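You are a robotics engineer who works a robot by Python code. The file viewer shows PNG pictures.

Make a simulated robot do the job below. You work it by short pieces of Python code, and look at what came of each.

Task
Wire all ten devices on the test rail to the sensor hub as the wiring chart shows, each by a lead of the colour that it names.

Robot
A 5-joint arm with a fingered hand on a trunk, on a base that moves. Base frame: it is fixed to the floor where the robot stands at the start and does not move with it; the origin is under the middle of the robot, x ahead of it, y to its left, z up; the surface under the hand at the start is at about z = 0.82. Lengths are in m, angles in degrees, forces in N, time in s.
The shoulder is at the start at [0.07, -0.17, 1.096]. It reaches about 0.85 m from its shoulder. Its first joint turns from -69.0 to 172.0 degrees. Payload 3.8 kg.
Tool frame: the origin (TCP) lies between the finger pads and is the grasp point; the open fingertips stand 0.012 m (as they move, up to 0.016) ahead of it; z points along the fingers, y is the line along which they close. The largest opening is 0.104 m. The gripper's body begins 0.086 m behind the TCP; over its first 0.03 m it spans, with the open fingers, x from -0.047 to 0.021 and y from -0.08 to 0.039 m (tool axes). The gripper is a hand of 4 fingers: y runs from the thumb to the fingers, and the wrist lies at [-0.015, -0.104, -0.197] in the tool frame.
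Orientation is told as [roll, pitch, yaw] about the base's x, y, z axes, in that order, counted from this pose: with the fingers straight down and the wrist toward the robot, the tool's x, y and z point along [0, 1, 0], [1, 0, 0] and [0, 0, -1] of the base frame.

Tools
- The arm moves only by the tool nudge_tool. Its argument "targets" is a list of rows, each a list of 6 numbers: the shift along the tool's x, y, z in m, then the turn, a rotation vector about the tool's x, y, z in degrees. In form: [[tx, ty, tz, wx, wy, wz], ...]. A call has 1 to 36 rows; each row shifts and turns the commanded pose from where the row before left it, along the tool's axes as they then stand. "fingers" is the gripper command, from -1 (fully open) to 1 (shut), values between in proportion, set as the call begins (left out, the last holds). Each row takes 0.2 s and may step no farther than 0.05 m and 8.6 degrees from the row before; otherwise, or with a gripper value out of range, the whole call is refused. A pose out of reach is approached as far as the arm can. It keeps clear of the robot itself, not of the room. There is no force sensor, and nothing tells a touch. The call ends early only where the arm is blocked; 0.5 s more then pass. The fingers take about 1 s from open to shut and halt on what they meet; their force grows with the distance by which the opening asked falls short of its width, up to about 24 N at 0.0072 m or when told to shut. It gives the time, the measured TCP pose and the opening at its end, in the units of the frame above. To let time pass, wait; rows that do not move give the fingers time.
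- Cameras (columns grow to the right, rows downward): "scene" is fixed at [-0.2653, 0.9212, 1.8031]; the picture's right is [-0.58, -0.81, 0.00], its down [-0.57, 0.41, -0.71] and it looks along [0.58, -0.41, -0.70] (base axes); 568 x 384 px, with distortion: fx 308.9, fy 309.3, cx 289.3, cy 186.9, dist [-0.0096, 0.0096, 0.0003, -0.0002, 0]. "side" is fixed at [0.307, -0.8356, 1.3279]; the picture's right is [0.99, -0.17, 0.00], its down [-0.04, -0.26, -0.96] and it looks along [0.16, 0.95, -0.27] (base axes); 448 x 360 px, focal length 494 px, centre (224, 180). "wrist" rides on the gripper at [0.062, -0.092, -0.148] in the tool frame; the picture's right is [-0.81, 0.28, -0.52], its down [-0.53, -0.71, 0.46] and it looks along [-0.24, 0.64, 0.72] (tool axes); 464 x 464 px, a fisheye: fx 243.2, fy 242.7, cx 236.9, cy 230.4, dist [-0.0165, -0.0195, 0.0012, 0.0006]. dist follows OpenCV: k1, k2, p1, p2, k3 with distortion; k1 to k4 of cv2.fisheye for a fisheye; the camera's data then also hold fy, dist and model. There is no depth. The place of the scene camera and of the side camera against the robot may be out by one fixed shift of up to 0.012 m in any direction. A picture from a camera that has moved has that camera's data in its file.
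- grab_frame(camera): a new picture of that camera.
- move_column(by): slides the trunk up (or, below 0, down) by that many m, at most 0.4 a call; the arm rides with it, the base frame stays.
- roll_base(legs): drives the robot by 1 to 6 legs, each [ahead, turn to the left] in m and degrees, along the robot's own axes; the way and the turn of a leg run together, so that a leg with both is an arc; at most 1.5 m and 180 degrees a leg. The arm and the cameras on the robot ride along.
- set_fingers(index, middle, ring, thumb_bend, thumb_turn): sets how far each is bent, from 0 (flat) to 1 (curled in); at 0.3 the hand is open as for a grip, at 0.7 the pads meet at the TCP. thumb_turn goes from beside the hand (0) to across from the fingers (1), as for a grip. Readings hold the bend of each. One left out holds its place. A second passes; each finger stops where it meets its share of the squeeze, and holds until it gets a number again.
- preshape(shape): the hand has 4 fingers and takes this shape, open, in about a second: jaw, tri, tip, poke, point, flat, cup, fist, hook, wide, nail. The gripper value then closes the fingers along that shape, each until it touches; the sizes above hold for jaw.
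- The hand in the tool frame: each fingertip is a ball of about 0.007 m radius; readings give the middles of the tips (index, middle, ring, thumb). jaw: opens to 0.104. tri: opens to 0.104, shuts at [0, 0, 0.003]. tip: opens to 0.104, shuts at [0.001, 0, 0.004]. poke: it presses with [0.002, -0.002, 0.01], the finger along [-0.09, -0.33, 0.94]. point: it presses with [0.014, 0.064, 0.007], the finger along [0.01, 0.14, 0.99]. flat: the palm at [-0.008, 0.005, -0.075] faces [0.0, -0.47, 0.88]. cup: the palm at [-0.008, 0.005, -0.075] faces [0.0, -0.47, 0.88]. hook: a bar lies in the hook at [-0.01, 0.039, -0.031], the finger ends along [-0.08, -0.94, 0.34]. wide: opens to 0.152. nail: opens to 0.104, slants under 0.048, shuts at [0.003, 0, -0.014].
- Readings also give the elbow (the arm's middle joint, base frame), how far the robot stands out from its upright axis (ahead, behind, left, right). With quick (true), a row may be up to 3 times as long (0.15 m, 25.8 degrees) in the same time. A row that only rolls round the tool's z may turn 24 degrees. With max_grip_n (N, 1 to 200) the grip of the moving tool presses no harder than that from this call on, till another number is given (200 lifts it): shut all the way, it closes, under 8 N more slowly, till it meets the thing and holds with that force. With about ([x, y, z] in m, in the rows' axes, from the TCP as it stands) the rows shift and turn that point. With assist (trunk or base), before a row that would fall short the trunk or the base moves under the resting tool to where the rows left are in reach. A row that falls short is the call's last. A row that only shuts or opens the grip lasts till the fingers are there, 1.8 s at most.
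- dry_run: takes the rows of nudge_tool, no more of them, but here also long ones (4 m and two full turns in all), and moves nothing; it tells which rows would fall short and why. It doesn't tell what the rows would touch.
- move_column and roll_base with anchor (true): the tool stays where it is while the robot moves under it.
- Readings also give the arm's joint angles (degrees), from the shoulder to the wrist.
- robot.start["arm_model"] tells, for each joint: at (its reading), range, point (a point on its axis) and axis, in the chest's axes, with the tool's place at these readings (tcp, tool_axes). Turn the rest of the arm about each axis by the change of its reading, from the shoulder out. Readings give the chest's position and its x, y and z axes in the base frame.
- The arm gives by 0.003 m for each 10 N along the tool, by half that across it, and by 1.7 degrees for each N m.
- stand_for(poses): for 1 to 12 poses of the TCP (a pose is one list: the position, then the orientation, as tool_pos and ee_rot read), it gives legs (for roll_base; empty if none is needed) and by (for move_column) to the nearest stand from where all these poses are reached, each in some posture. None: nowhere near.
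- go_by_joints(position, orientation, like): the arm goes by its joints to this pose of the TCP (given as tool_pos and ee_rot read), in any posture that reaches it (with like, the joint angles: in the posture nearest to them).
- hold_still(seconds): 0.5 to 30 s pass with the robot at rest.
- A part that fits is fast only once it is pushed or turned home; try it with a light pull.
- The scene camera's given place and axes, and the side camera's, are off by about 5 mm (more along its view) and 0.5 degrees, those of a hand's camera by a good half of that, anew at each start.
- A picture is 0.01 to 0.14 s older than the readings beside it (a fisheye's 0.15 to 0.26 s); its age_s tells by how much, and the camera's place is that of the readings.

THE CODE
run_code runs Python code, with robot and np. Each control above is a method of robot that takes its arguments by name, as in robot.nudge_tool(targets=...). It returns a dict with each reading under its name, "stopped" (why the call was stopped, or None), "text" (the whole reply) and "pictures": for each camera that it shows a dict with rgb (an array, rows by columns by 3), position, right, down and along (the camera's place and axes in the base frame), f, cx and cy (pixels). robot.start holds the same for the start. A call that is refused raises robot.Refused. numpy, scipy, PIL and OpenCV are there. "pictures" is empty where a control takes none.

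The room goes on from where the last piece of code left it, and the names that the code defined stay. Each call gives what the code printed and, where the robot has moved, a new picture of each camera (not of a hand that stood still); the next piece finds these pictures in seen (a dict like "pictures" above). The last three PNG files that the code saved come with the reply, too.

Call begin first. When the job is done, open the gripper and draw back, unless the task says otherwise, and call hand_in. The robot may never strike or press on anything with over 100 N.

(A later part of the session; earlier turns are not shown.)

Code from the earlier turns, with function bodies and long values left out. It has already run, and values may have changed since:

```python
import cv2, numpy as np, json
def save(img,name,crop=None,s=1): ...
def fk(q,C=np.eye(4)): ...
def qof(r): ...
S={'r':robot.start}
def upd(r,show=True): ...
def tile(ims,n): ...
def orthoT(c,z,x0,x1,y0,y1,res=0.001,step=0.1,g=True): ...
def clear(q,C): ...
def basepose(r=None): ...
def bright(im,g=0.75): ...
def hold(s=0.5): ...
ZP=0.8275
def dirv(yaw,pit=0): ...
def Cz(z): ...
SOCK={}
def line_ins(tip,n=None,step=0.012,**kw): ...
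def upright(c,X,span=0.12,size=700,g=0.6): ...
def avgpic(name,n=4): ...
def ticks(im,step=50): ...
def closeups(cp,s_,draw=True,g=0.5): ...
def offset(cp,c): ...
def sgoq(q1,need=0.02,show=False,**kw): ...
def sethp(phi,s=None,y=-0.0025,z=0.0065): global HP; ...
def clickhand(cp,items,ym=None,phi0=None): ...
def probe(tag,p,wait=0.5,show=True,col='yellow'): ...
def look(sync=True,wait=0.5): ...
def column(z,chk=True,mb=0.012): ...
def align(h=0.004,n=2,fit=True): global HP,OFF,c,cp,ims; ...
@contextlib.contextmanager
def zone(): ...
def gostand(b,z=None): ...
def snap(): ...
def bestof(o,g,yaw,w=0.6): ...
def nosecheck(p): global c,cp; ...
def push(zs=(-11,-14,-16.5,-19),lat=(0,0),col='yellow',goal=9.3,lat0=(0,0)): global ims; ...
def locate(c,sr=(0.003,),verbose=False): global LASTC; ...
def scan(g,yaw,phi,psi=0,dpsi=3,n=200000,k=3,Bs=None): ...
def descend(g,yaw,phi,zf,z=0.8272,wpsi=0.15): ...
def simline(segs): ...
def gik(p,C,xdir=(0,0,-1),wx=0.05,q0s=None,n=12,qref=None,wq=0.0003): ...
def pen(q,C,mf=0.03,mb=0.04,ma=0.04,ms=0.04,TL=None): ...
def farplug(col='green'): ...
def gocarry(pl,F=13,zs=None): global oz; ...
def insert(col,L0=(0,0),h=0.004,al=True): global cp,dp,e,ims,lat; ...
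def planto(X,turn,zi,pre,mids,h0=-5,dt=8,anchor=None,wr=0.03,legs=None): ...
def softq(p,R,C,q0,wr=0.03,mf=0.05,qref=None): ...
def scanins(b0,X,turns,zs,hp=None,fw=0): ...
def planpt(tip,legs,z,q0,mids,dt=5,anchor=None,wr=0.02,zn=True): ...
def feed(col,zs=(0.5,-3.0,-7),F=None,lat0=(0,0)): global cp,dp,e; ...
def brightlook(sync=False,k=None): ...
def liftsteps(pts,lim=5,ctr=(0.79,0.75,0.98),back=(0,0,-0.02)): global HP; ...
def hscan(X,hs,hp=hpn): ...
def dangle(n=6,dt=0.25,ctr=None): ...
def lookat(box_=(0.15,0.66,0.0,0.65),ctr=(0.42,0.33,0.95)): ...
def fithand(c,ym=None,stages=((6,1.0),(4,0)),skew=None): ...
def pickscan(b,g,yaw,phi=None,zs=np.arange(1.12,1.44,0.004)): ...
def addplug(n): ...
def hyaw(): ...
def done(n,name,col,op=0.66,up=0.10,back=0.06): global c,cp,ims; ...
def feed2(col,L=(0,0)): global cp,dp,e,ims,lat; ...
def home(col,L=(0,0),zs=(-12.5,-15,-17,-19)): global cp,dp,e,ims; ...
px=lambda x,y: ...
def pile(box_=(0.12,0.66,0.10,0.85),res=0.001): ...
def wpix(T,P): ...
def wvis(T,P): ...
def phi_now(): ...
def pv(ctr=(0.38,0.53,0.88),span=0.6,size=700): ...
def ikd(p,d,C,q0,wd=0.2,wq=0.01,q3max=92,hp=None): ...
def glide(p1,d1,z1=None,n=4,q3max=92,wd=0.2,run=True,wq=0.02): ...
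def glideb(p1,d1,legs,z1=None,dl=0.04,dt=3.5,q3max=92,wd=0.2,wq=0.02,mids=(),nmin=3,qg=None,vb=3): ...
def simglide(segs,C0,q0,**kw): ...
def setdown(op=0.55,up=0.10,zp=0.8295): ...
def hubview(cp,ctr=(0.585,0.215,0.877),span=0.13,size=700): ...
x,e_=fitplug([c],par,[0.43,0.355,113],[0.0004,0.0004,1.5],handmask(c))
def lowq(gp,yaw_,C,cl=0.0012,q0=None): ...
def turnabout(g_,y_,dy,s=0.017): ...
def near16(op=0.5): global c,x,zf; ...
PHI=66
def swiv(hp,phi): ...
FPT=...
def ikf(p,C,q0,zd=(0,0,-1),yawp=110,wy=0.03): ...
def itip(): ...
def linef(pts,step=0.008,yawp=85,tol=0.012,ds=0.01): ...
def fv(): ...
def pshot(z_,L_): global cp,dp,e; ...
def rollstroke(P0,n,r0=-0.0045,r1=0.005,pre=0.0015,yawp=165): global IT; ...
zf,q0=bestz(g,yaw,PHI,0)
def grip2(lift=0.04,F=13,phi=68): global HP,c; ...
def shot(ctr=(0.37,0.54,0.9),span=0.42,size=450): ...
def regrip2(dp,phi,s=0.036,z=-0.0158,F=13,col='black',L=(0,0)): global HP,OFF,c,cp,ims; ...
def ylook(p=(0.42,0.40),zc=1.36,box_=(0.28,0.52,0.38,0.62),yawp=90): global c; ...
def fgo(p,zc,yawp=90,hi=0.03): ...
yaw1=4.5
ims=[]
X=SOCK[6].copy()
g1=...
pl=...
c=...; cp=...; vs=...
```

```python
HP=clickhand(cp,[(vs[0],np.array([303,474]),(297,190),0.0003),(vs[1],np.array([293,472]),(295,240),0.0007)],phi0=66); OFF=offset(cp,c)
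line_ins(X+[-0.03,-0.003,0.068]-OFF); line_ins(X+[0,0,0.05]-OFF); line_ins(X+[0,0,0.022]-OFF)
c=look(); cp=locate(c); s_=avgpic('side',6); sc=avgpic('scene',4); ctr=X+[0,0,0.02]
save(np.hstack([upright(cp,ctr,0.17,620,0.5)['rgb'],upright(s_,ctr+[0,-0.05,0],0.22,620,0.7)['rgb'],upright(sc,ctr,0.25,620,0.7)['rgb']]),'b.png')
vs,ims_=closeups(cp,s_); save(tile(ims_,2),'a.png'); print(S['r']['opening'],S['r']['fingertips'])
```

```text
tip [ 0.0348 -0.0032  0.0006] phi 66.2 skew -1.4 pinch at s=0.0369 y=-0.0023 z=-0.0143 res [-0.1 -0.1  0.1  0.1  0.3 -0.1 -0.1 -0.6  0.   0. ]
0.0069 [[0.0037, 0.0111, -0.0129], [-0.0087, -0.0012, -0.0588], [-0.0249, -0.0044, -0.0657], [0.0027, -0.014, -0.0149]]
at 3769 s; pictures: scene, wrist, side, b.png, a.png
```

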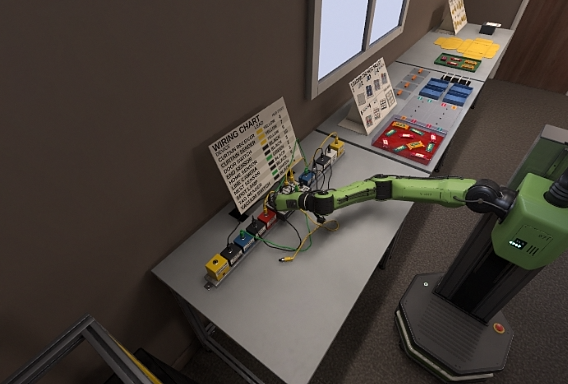

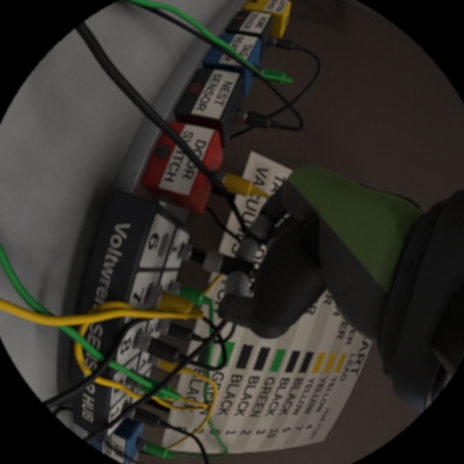

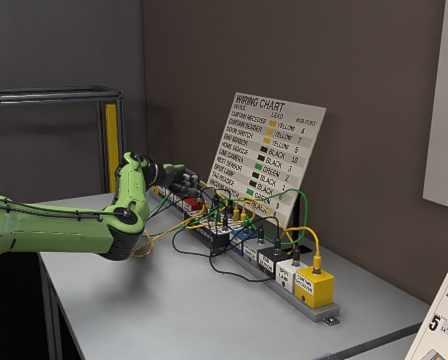

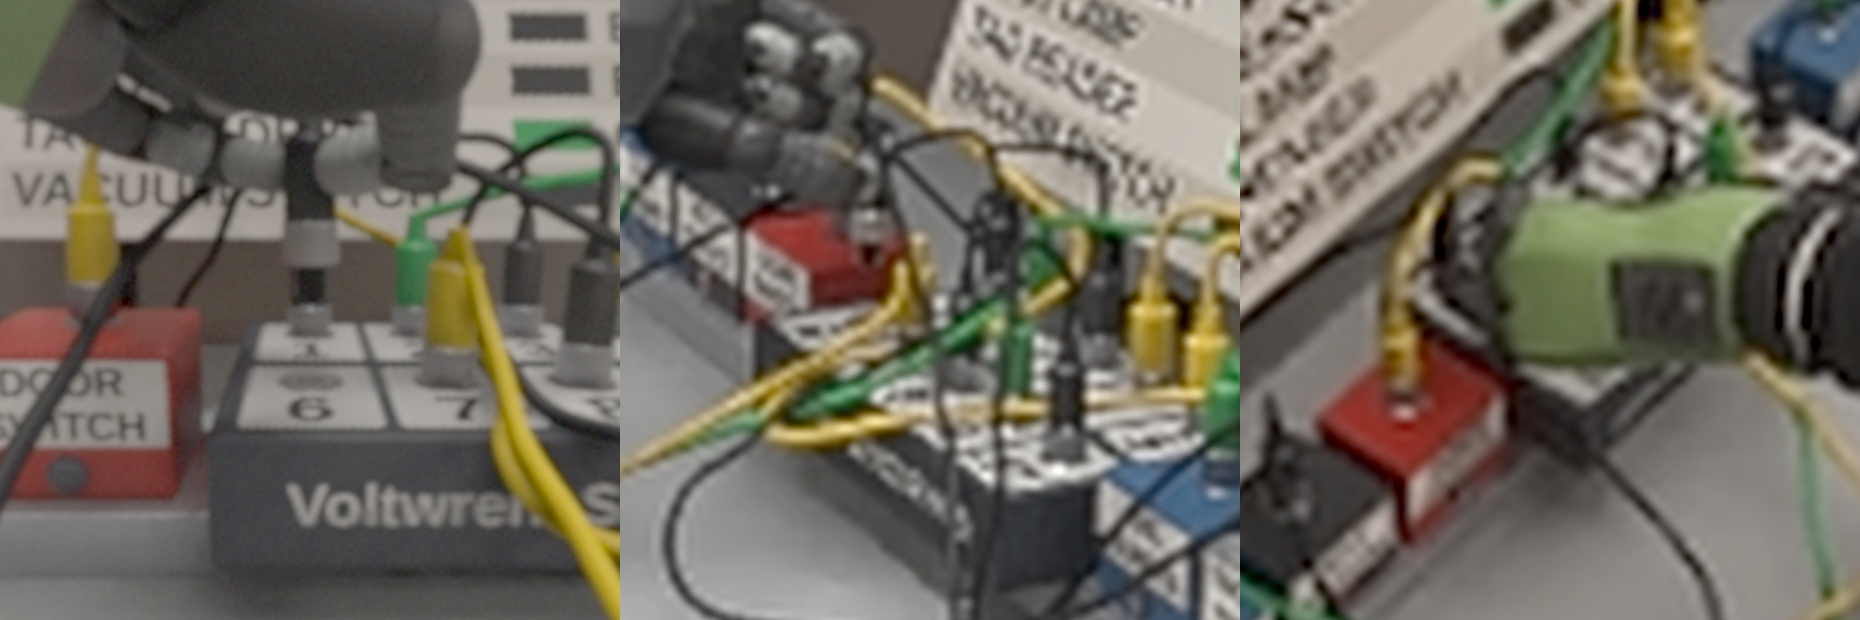

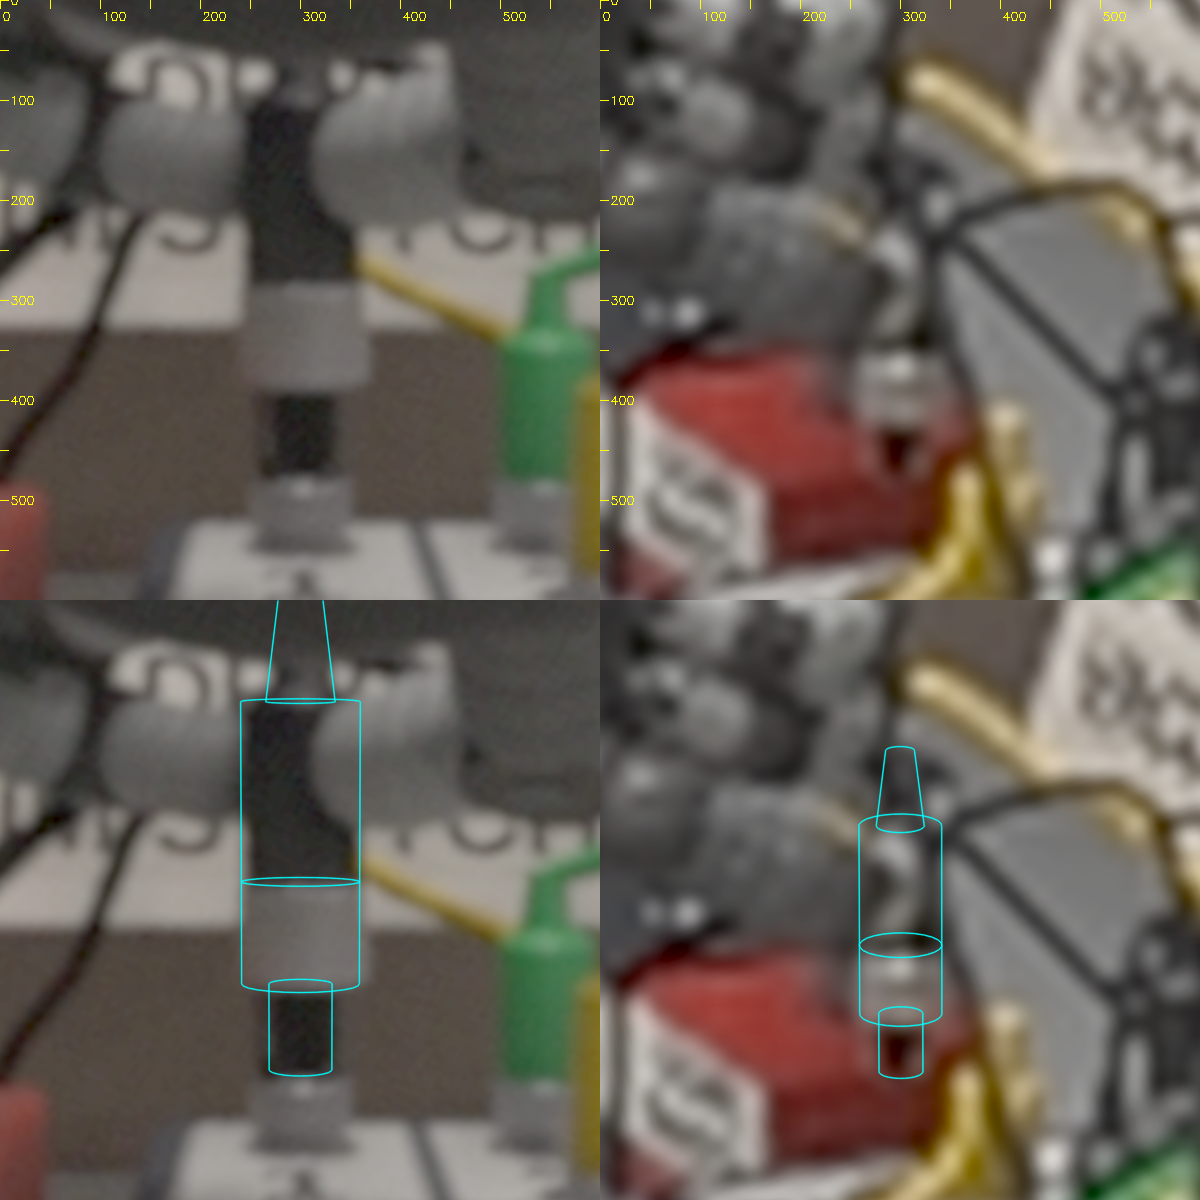

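```python
HP=clickhand(cp,[(vs[0],np.array([305,474]),(298,190),0.0003),(vs[1],np.array([298,475]),(297,240),0.0005)],phi0=66); OFF=offset(cp,c)
line_ins(X+[0,0,0.012]-OFF); c=look(False); cp=locate(c); e=align(0.004,3,fit=False); top=np.hstack(ims); im=nosecheck((0,0,1.5)); save(top,'b.png'); save(im,'a.png'); print(S['r']['opening'],S['r']['fingertips'])
```

```text
tip [ 0.0353 -0.004   0.0006] phi 65.9 skew -2.8 pinch at s=0.0376 y=-0.0021 z=-0.0148 res [-0.2  0.  -0.1  0.2  0.   0.1 -0.9 -1.1 -0.  -0.1]
tip err [ 0.1 -0.3  3.5] d [ 0.004  0.004 -1.   ] OFF [ 0.7  1.3 -0.7]
hand [ 0.1 -0.7  1.7]
wrist right [ 0.01 -1.  ]; side right [ 0.91 -0.42]; 0.0069 [[0.0037, 0.0111, -0.0129], [-0.0087, -0.0012, -0.0588], [-0.0249, -0.0044, -0.0657], [0.0027, -0.014, -0.0149]]
at 3773 s; pictures: scene, wrist, side, b.png, a.png
```

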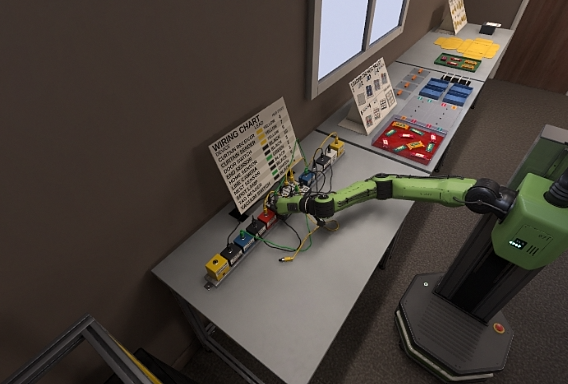

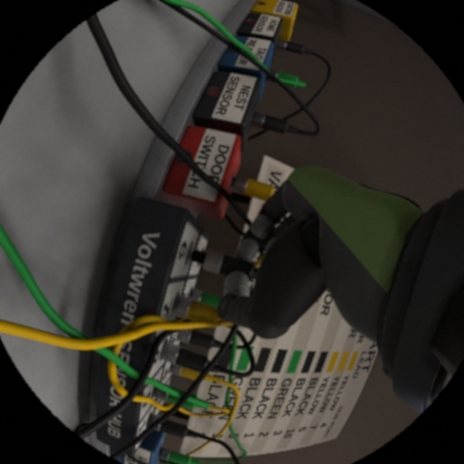

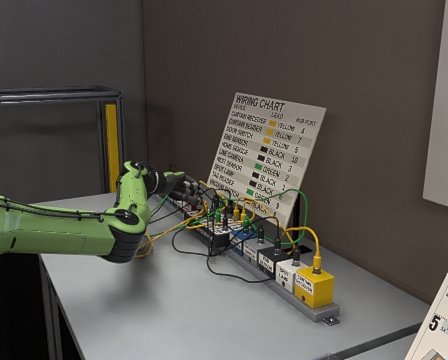

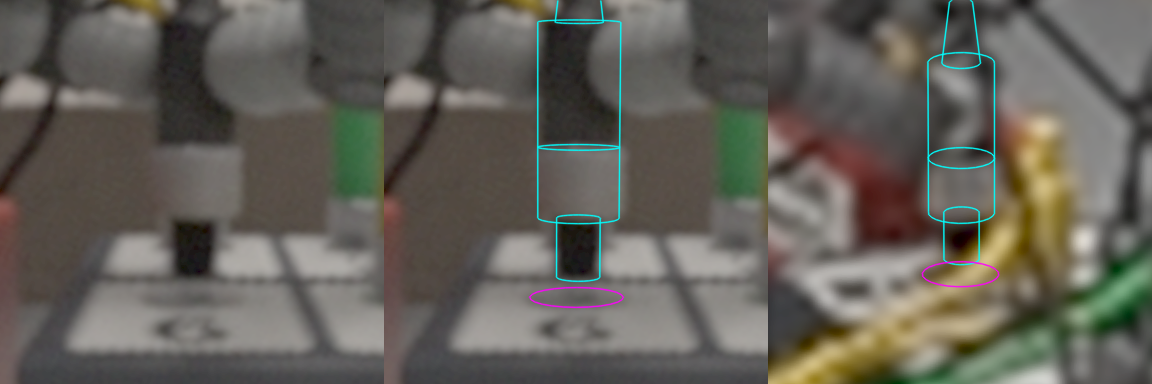

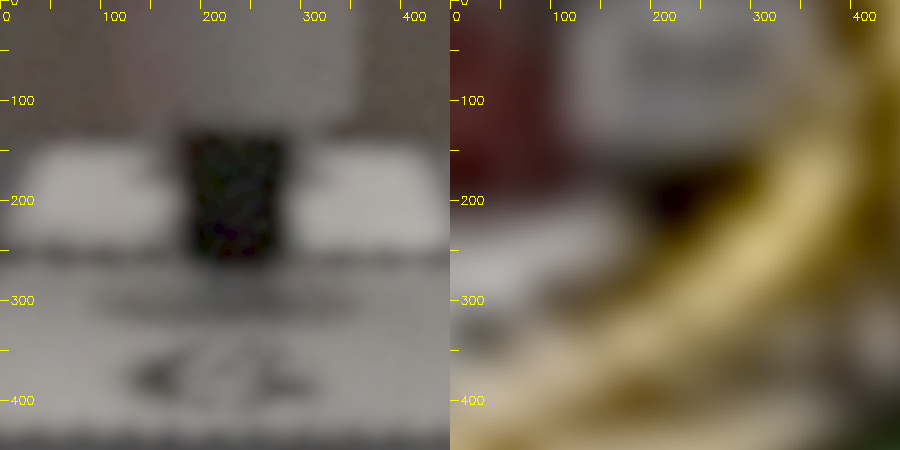

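```python
OFF=OFF-np.array([0,0.0005,0])
feed2('black',(0,0))
```

```text
in (np.float64(0.0), np.float64(0.0), 0.5) hand [0.1 0.1 0.3] depth -0.3 open 0.0069 [0.0037, 0.0111, -0.0129] [0.0027, -0.014, -0.0149]
in (np.float64(0.0), np.float64(0.0), -3) hand [ 0.1  0.5 -2.4] depth 2.0 open 0.0069 [0.0037, 0.0111, -0.0129] [0.0015, -0.0136, -0.0149]
in (-0.3, -0.7, -6.5) hand [-0.7  0.7 -4.3] depth 3.7 open 0.0069 [0.0037, 0.0111, -0.0129] [0.0015, -0.0136, -0.0149]
in (-0.2, -1.4, -9.5) hand [-0.6 -0.5 -6.2] depth 5.4 open 0.0069 [0.0037, 0.0111, -0.0129] [0.0017, -0.013, -0.0145]
at 3777 s; pictures: scene, wrist, side, a.png
```

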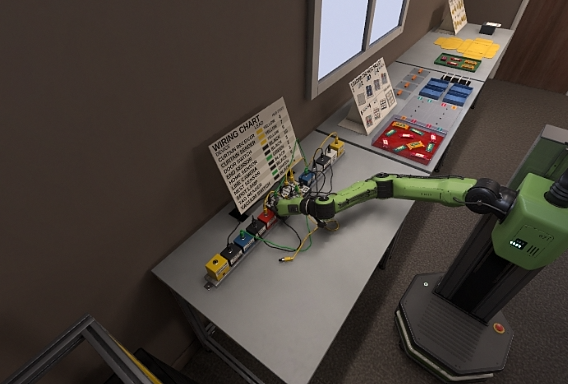

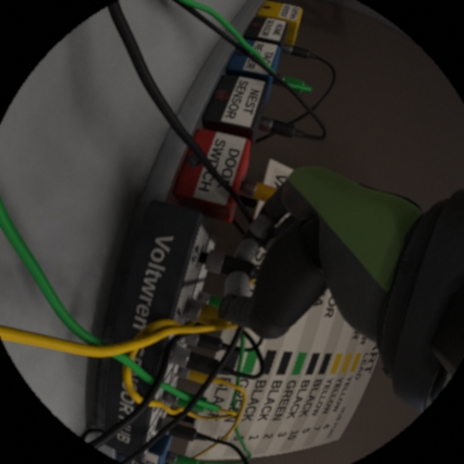

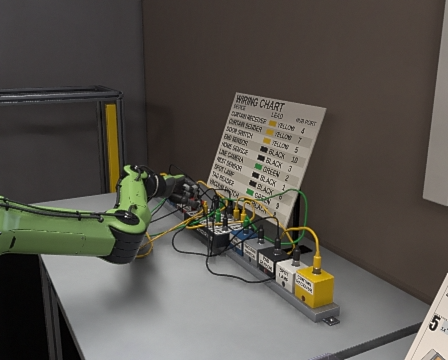

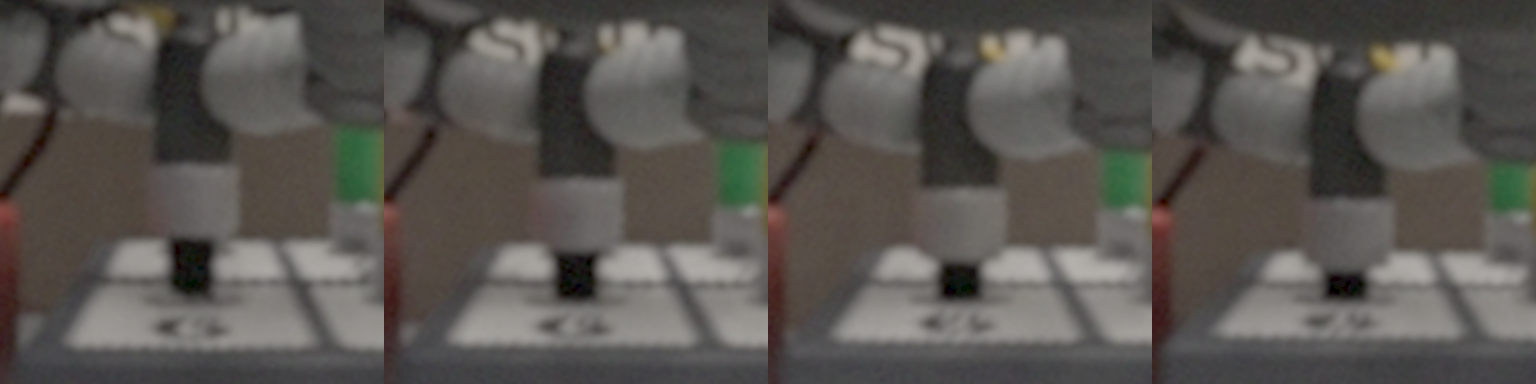

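```python
ims=[]; L_=np.array([0.0,-1.4])
for z_ in (-12,-14.5,-17):
    e,dp,cp=probe('push',(round(L_[0],1),round(L_[1],1),z_),col='black'); L_=L_-0.6*e[:2]
    if S['r']['fingertips'][0][0]>0.008: break
save(np.hstack(ims),'a.png'); print(clear(qof(S['r']),S['C'])['f'])
```

```text
push (np.float64(0.0), np.float64(-1.4), -12) hand [-0.8 -0.6 -7.4] depth 6.3 open 0.0069 [0.0037, 0.0111, -0.0129] [0.0017, -0.013, -0.0145]
push (np.float64(0.5), np.float64(-1.1), -14.5) hand [-0.3  0.5 -8.5] depth 6.6 open 0.007 [0.0037, 0.0111, -0.0129] [0.0016, -0.0131, -0.0147]
push (np.float64(0.6), np.float64(-1.3), -17) hand [-0.5  0.6 -9.8] depth 7.0 open 0.0071 [0.0037, 0.0111, -0.0129] [0.0007, -0.0124, -0.0156]
(np.float64(0.005772649104312355), 'plug7')
at 3780 s; pictures: scene, wrist, side, a.png
```

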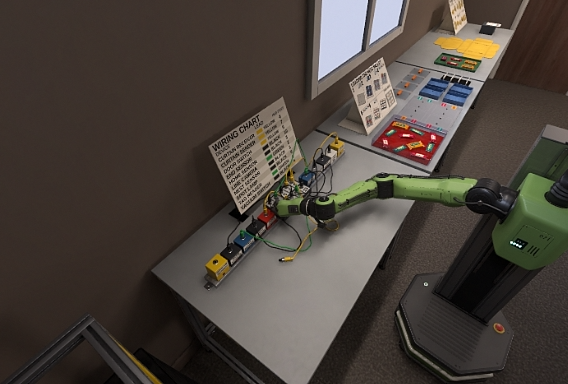

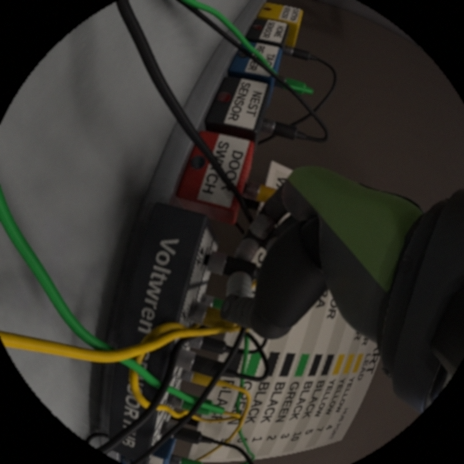

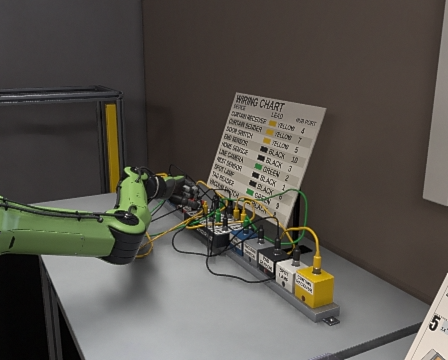

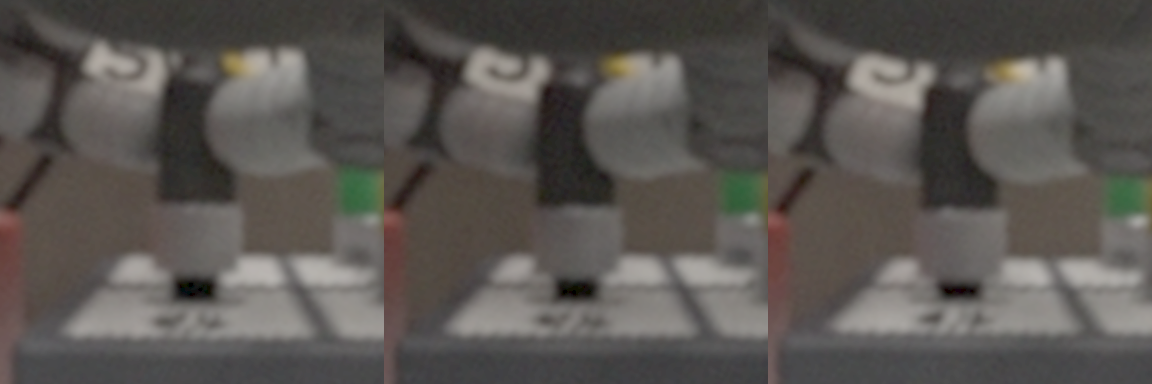

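```python
ims=[]
for z_ in (-19,-21):
    e,dp,cp=probe('push',(round(float(L_[0]),1),round(float(L_[1]),1),z_),col='black'); L_=L_-0.5*e[:2]
    if S['r']['fingertips'][0][0]>0.008: break
save(np.hstack(ims),'a.png'); print(clear(qof(S['r']),S['C'])['f'])
```

```text
push (0.9, -1.7, -19) hand [ -0.    0.2 -13.4] depth 10.9 open 0.007 [0.0037, 0.0111, -0.0129] [0.0004, -0.0128, -0.0151]
push (0.9, -1.8, -21) hand [ -0.2  -0.  -13.7] depth 11.1 open 0.0071 [0.0037, 0.0111, -0.0129] [0.0009, -0.0137, -0.0157]
(np.float64(0.005201330055834799), 'railL')
at 3782 s; pictures: scene, wrist, side, a.png
```

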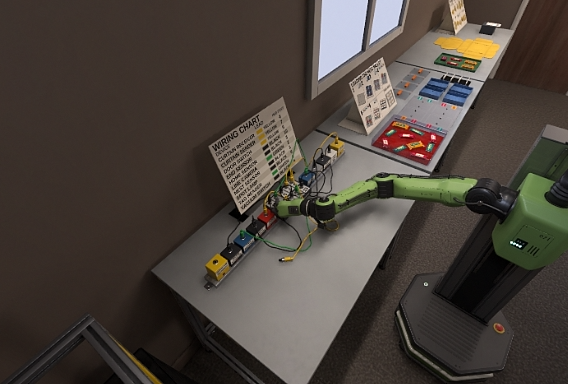

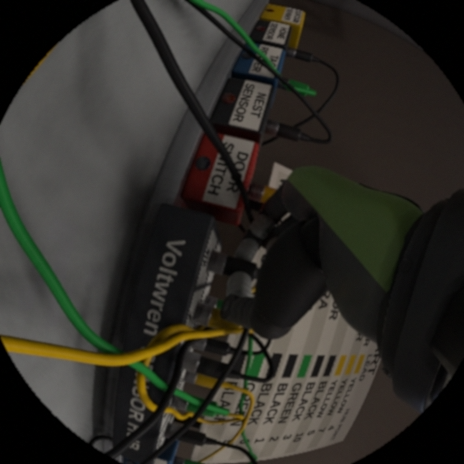

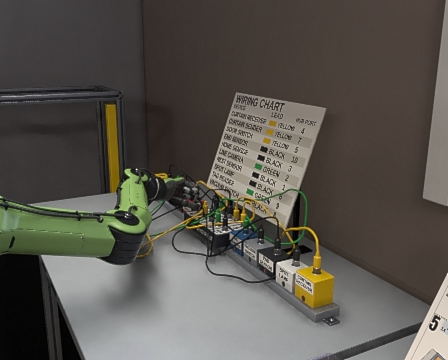

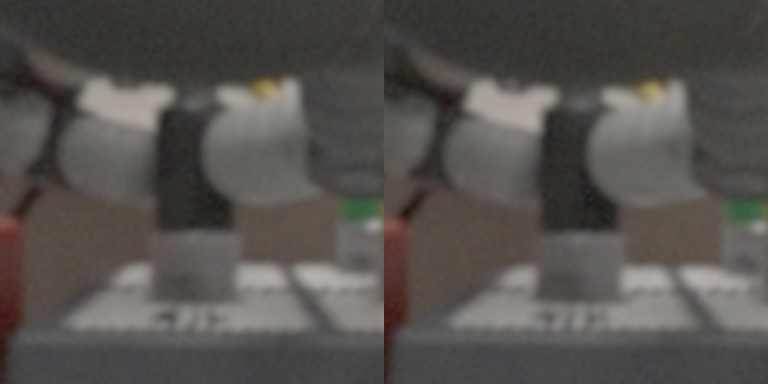

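```python
e=np.array([0,0,-12.8])
done(6,'black L','black',op=0.66,up=0.18,back=0.06)
```

```text
pull (0, 0, np.float64(-9.4)) hand [  0.5  -0.1 -10.9] depth 10.7 open 0.0069 [0.0037, 0.0111, -0.0129] [0.0027, -0.0137, -0.0149]
open 0.0209 tips [[0.0027, 0.0181, -0.0136], [-0.0095, -0.0041, -0.0473]] [0.0031, -0.0163, -0.0154]
depth open 10.6
softline end [ 18.  67.  85. -76.  -4.] [0.526 0.325 0.918] x [-0.36  0.24 -0.9 ] z [ 0.8  -0.41 -0.44] clear 0.058 self 0.262 f 0.040
final depth 11.1
at 3792 s; pictures: scene, wrist, side, a.png
```

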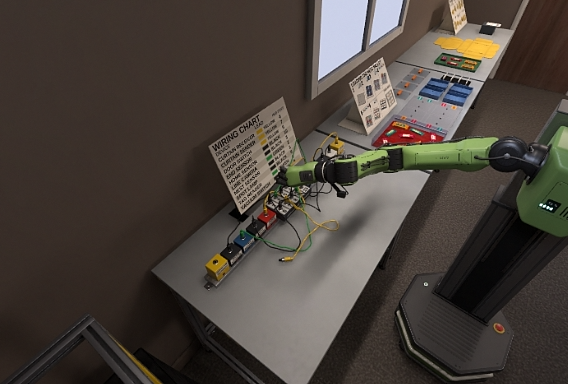

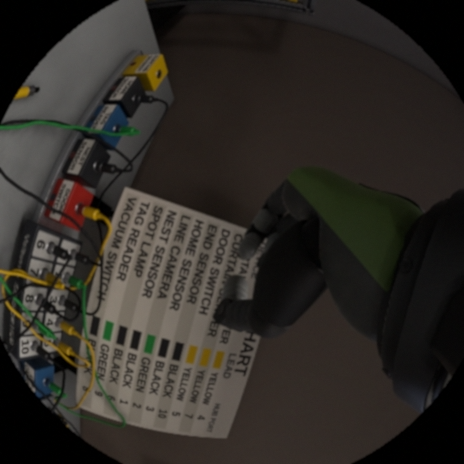

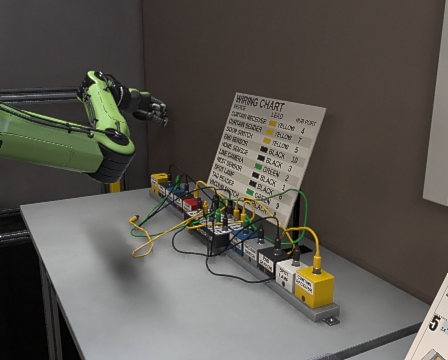

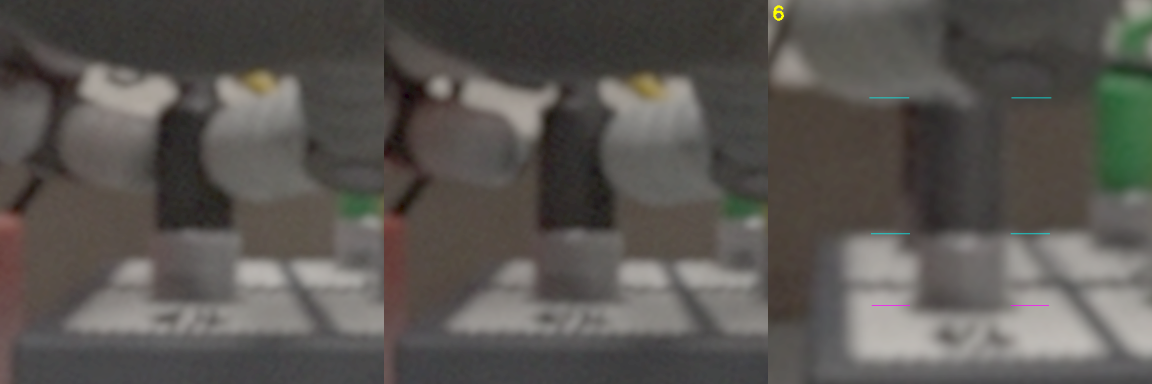

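```python
import inspect
print(basepose())
```

```text
[-0.2201 -0.0684 85.9655  1.2379]
at 3792 s; pictures: none, as the robot has not moved
```

```python
c=look()
im=bright(orthoT(c,0.826,0.28,0.60,0.22,0.66,0.0004),0.55); save(ticks(im.copy()),'a.png')
save(pv((0.45,0.45,0.86),0.6,800),'b.png')
```

```text
at 3792 s; pictures: scene, wrist, side, a.png, b.png
```

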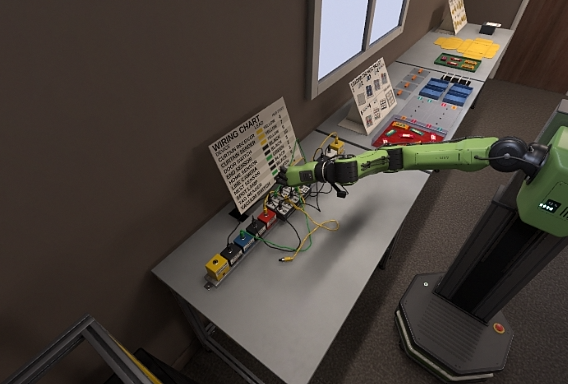

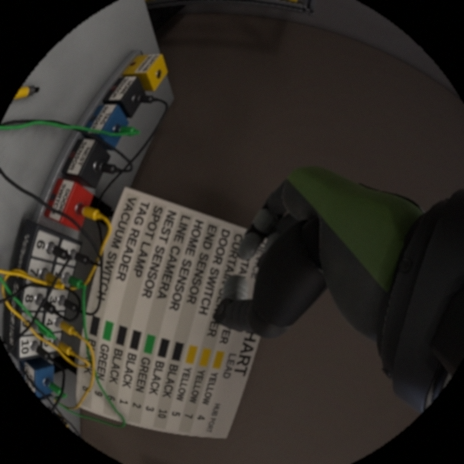

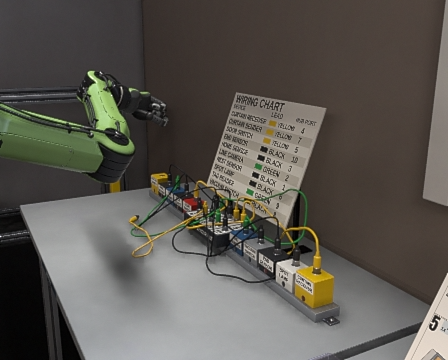

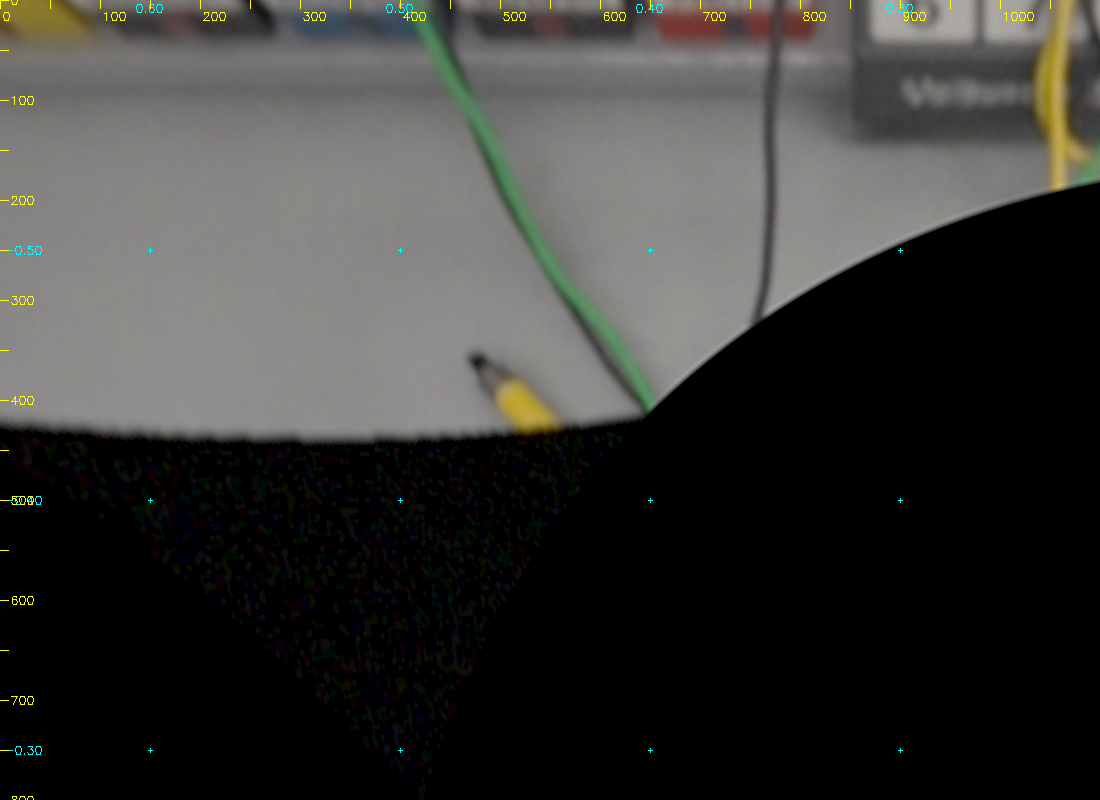

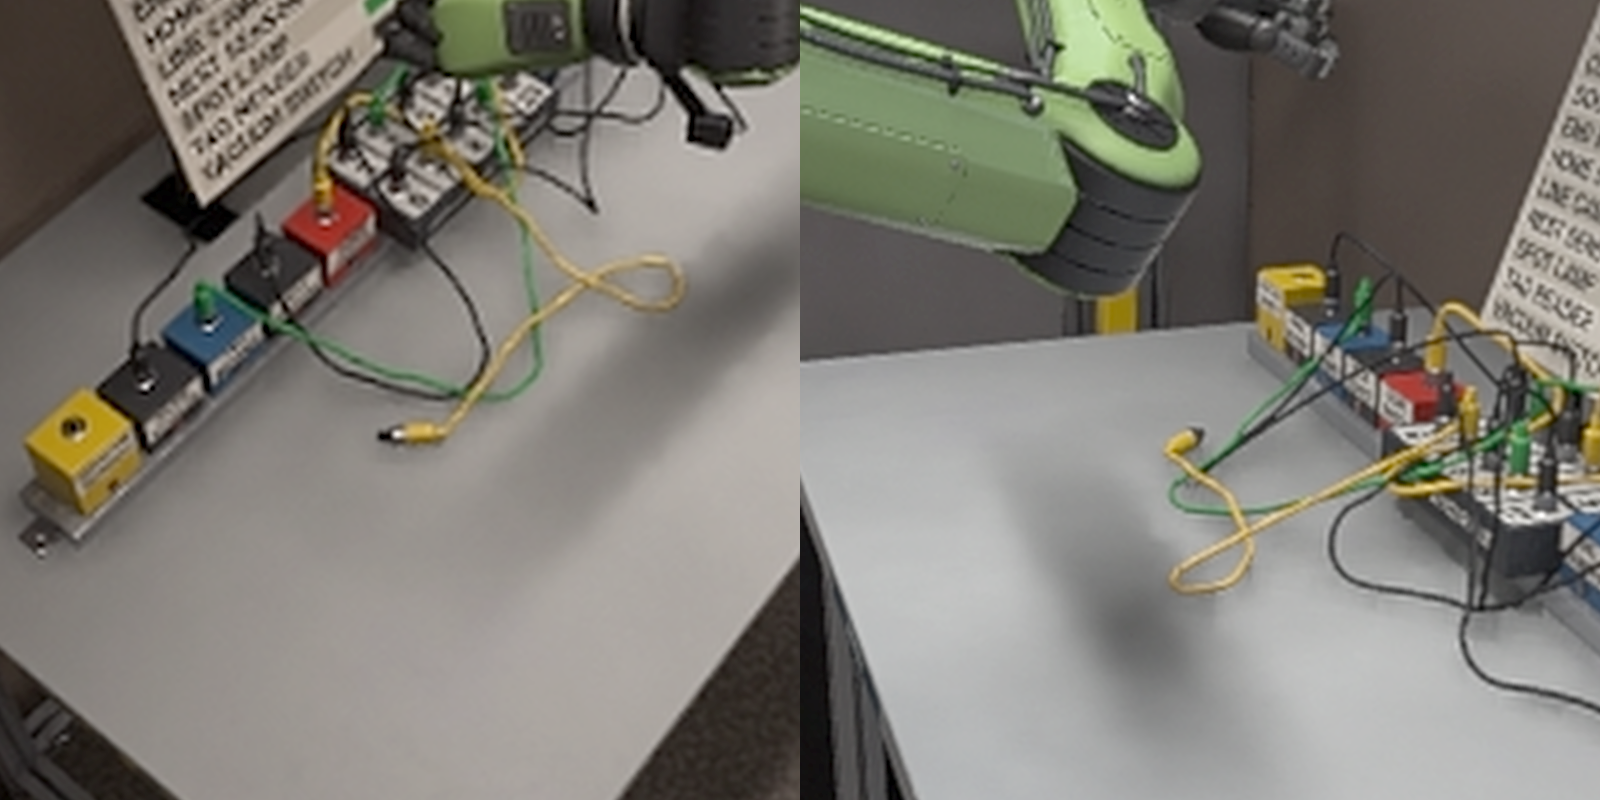

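```python
with zone(): gostand(np.r_[-0.22,0.09,90,1.3,0,-10,70,115,-80,10])
print(basepose(),S['q'].round(0))
column(1.46); upd(robot.preshape(shape='point'),False); FING=FPT; hold(0.5); IT=np.array(S['r']['fingertips'][0])
for yp in (80,90,100):
  for zc in (1.34,1.36,1.38):
    q,cs=ikf(np.array([0.44,0.43,0.829]),Cz(zc),S['q'],yawp=yp); print(yp,zc,q.round(0),round(cs,2),fk(q,Cz(zc))[:3,2].round(2))
```

```text
legs [[0.0, 3.925], [0.159, 0.0]] clear 0.267 free 0.074 end [-0.2199  0.0903 89.8908]
t 3799.6 stop None tcp [0.3603 0.524  1.2215] open 0.0175 q [-10.   70.2 115.2 -80.2  10.1] chest [-0.2218  0.0935  1.4594] hd 89.94
[-0.2218  0.0935 89.9362  1.4594] [-10.  71. 115. -80.  11.]
80 1.34 [ 26.  39.  42. -90. 112.] 0.69 [ 0.   -0.01 -1.  ]
80 1.36 [ 22.  38.  45. -86. 110.] 0.51 [ 0.01 -0.01 -1.  ]
80 1.38 [ 17.  37.  48. -81. 107.] 0.34 [ 0.01 -0.   -1.  ]
90 1.34 [ 25.  39.  43. -90. 112.] 1.03 [ 0.01 -0.01 -1.  ]
90 1.36 [ 21.  38.  45. -86. 110.] 0.81 [ 0.01 -0.01 -1.  ]
90 1.38 [ 16.  37.  49. -81. 107.] 0.58 [ 0.01 -0.01 -1.  ]
100 1.34 [ 25.  39.  43. -90. 112.] 1.42 [ 0.01 -0.01 -1.  ]
100 1.36 [ 21.  38.  46. -86. 110.] 1.17 [ 0.01 -0.01 -1.  ]
100 1.38 [ 16.  38.  49. -81. 106.] 0.89 [ 0.01 -0.01 -1.  ]
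at 3802 s; pictures: scene, wrist, side
```

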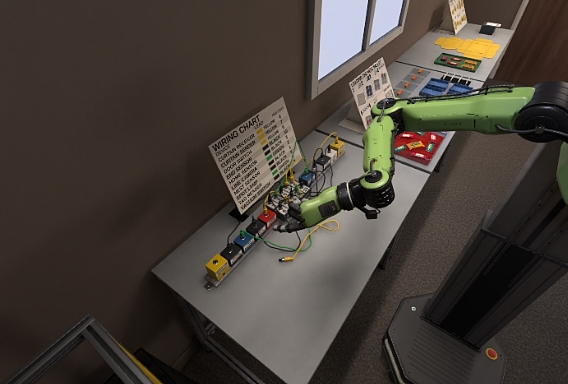

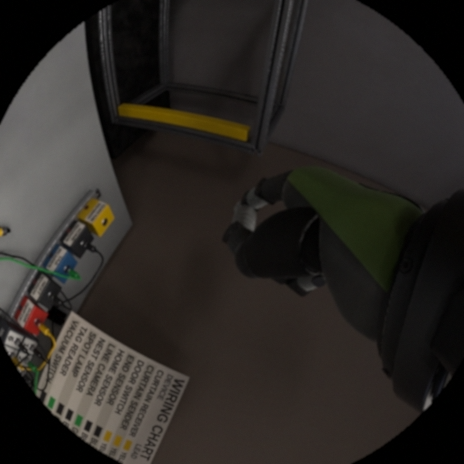

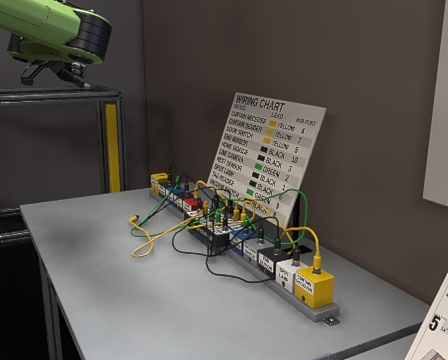

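```python
column(1.48)
q,cs=ikf(np.array([0.46,0.40,0.829]),Cz(1.37),np.array([20,38,47,-84,108.]),yawp=90); print(q.round(0),cs)
with zone(): sgoq(q)
c=look(); im=bright(orthoT(c,0.826,0.28,0.58,0.16,0.62,0.0004),0.55); save(ticks(im.copy()),'a.png')
```

```text
[ 27.  39.  31. -81. 112.] 0.981069884031844
at 3809 s; pictures: scene, wrist, side, a.png
```

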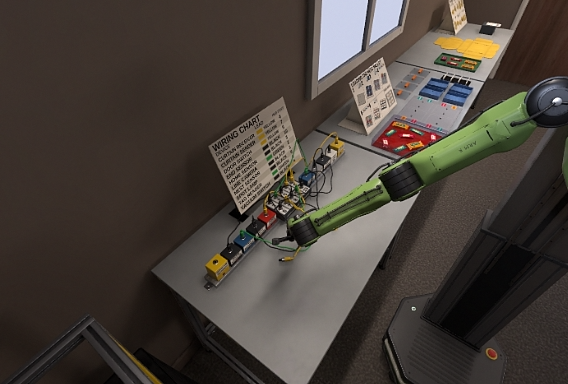

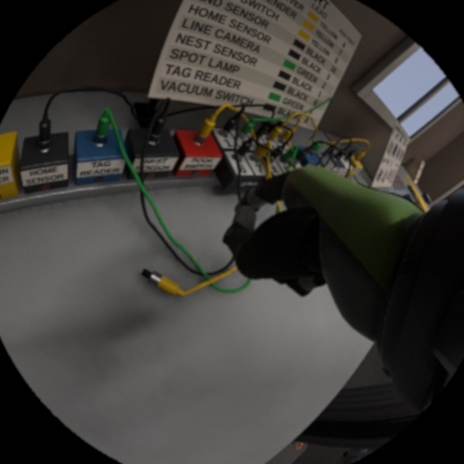

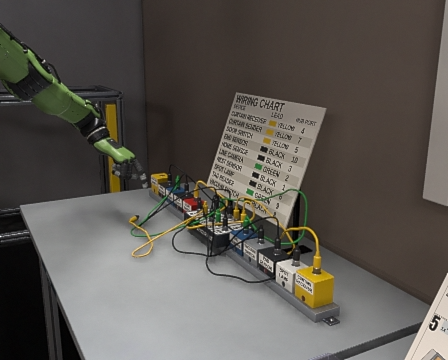

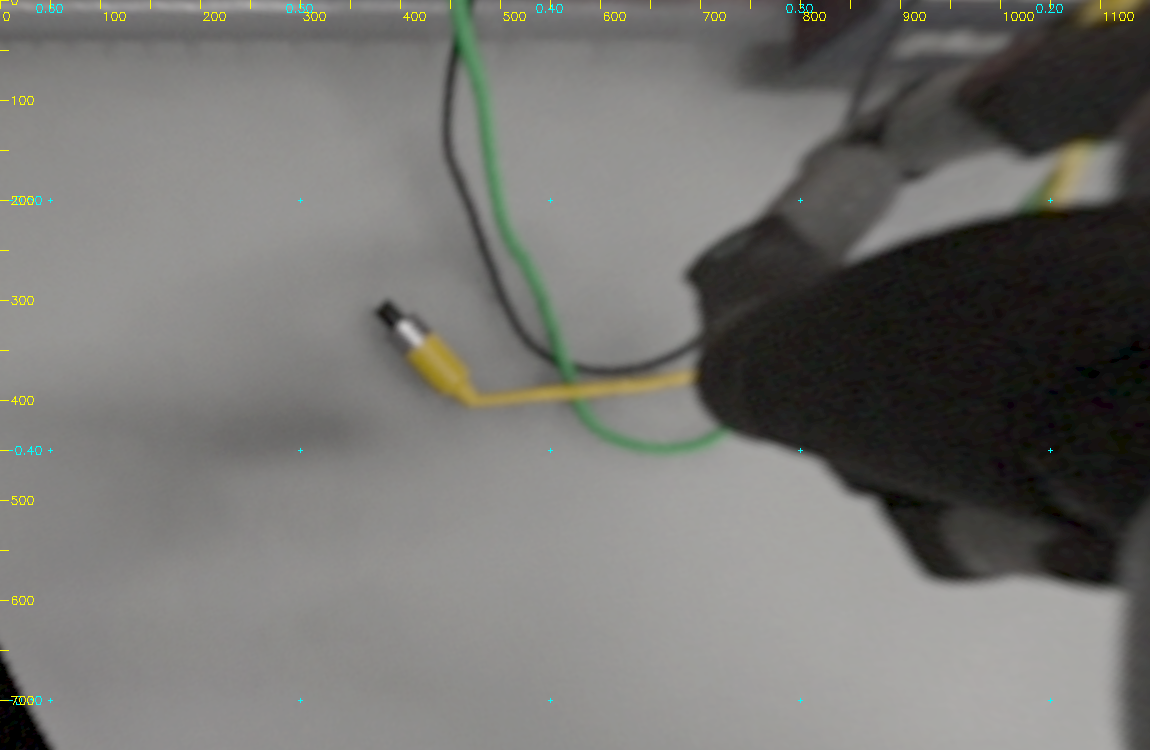

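```python
fgo((0.442,0.426),1.37,90)
linef([[0.425,0.441,0.8285],[0.410,0.454,0.8285]],yawp=90,step=0.005)
c=look(); im=bright(orthoT(c,0.826,0.32,0.52,0.34,0.58,0.0003),0.55); save(ticks(im.copy()),'a.png')
save(pv((0.42,0.45,0.84),0.3,600),'b.png')
```

```text
[ 20.  38.  45. -84. 109.] clr 0.110
tip [0.4432 0.4271 0.8284]
at 3816 s; pictures: scene, wrist, side, a.png, b.png
```

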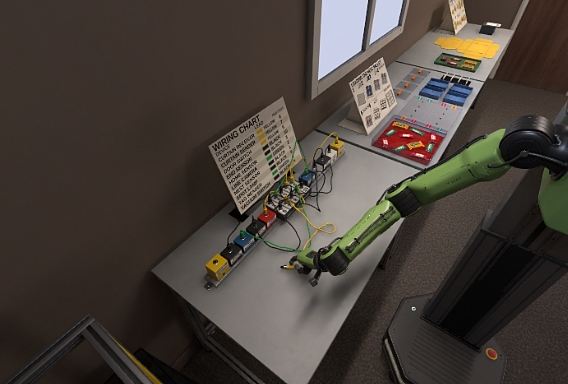

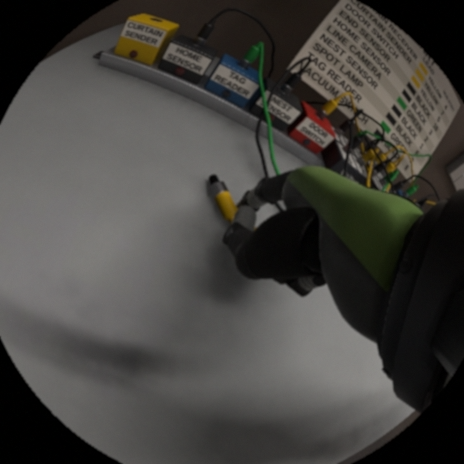

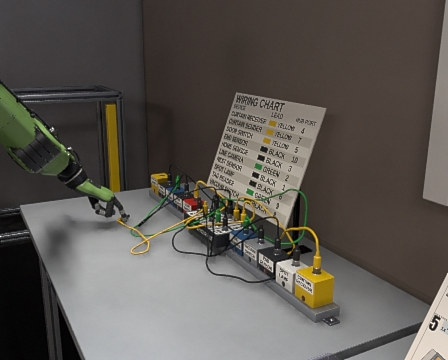

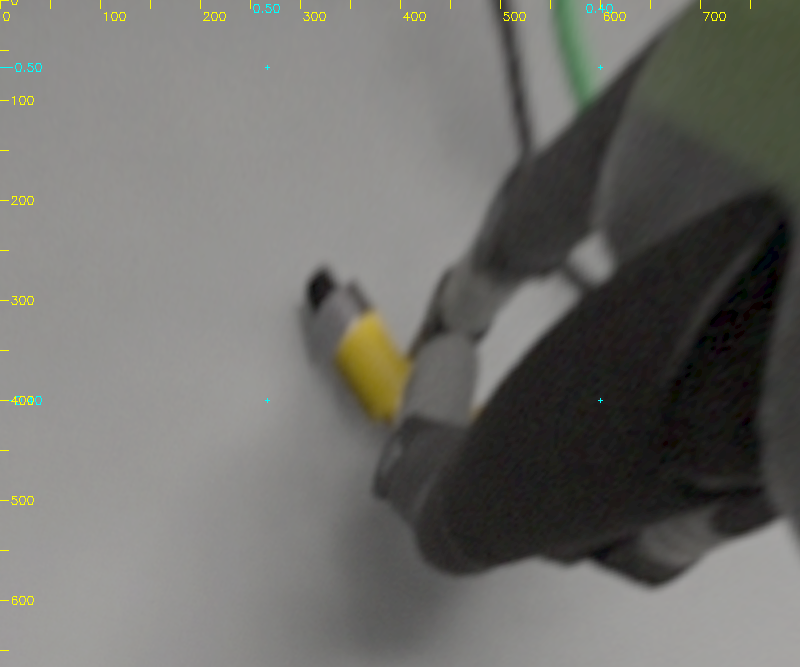

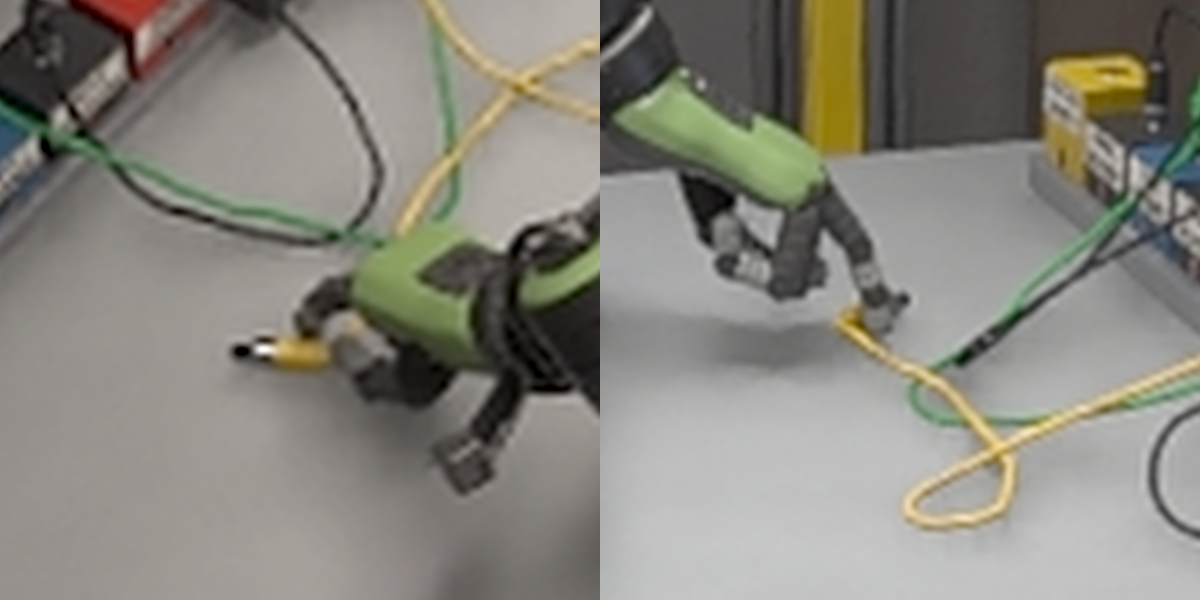

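```python
linef([[0.396,0.472,0.8285],[0.388,0.482,0.8285]],yawp=90,step=0.005)
linef([[0.391,0.478,0.8285],[0.391,0.478,0.85]],yawp=90,step=0.005)
ylook((0.44,0.42),1.37,(0.30,0.54,0.32,0.62),90)
save(pv((0.42,0.42,0.84),0.45,700),'b.png')
```

```text
at 3823 s; pictures: scene, wrist, side, a.png, b.png
```

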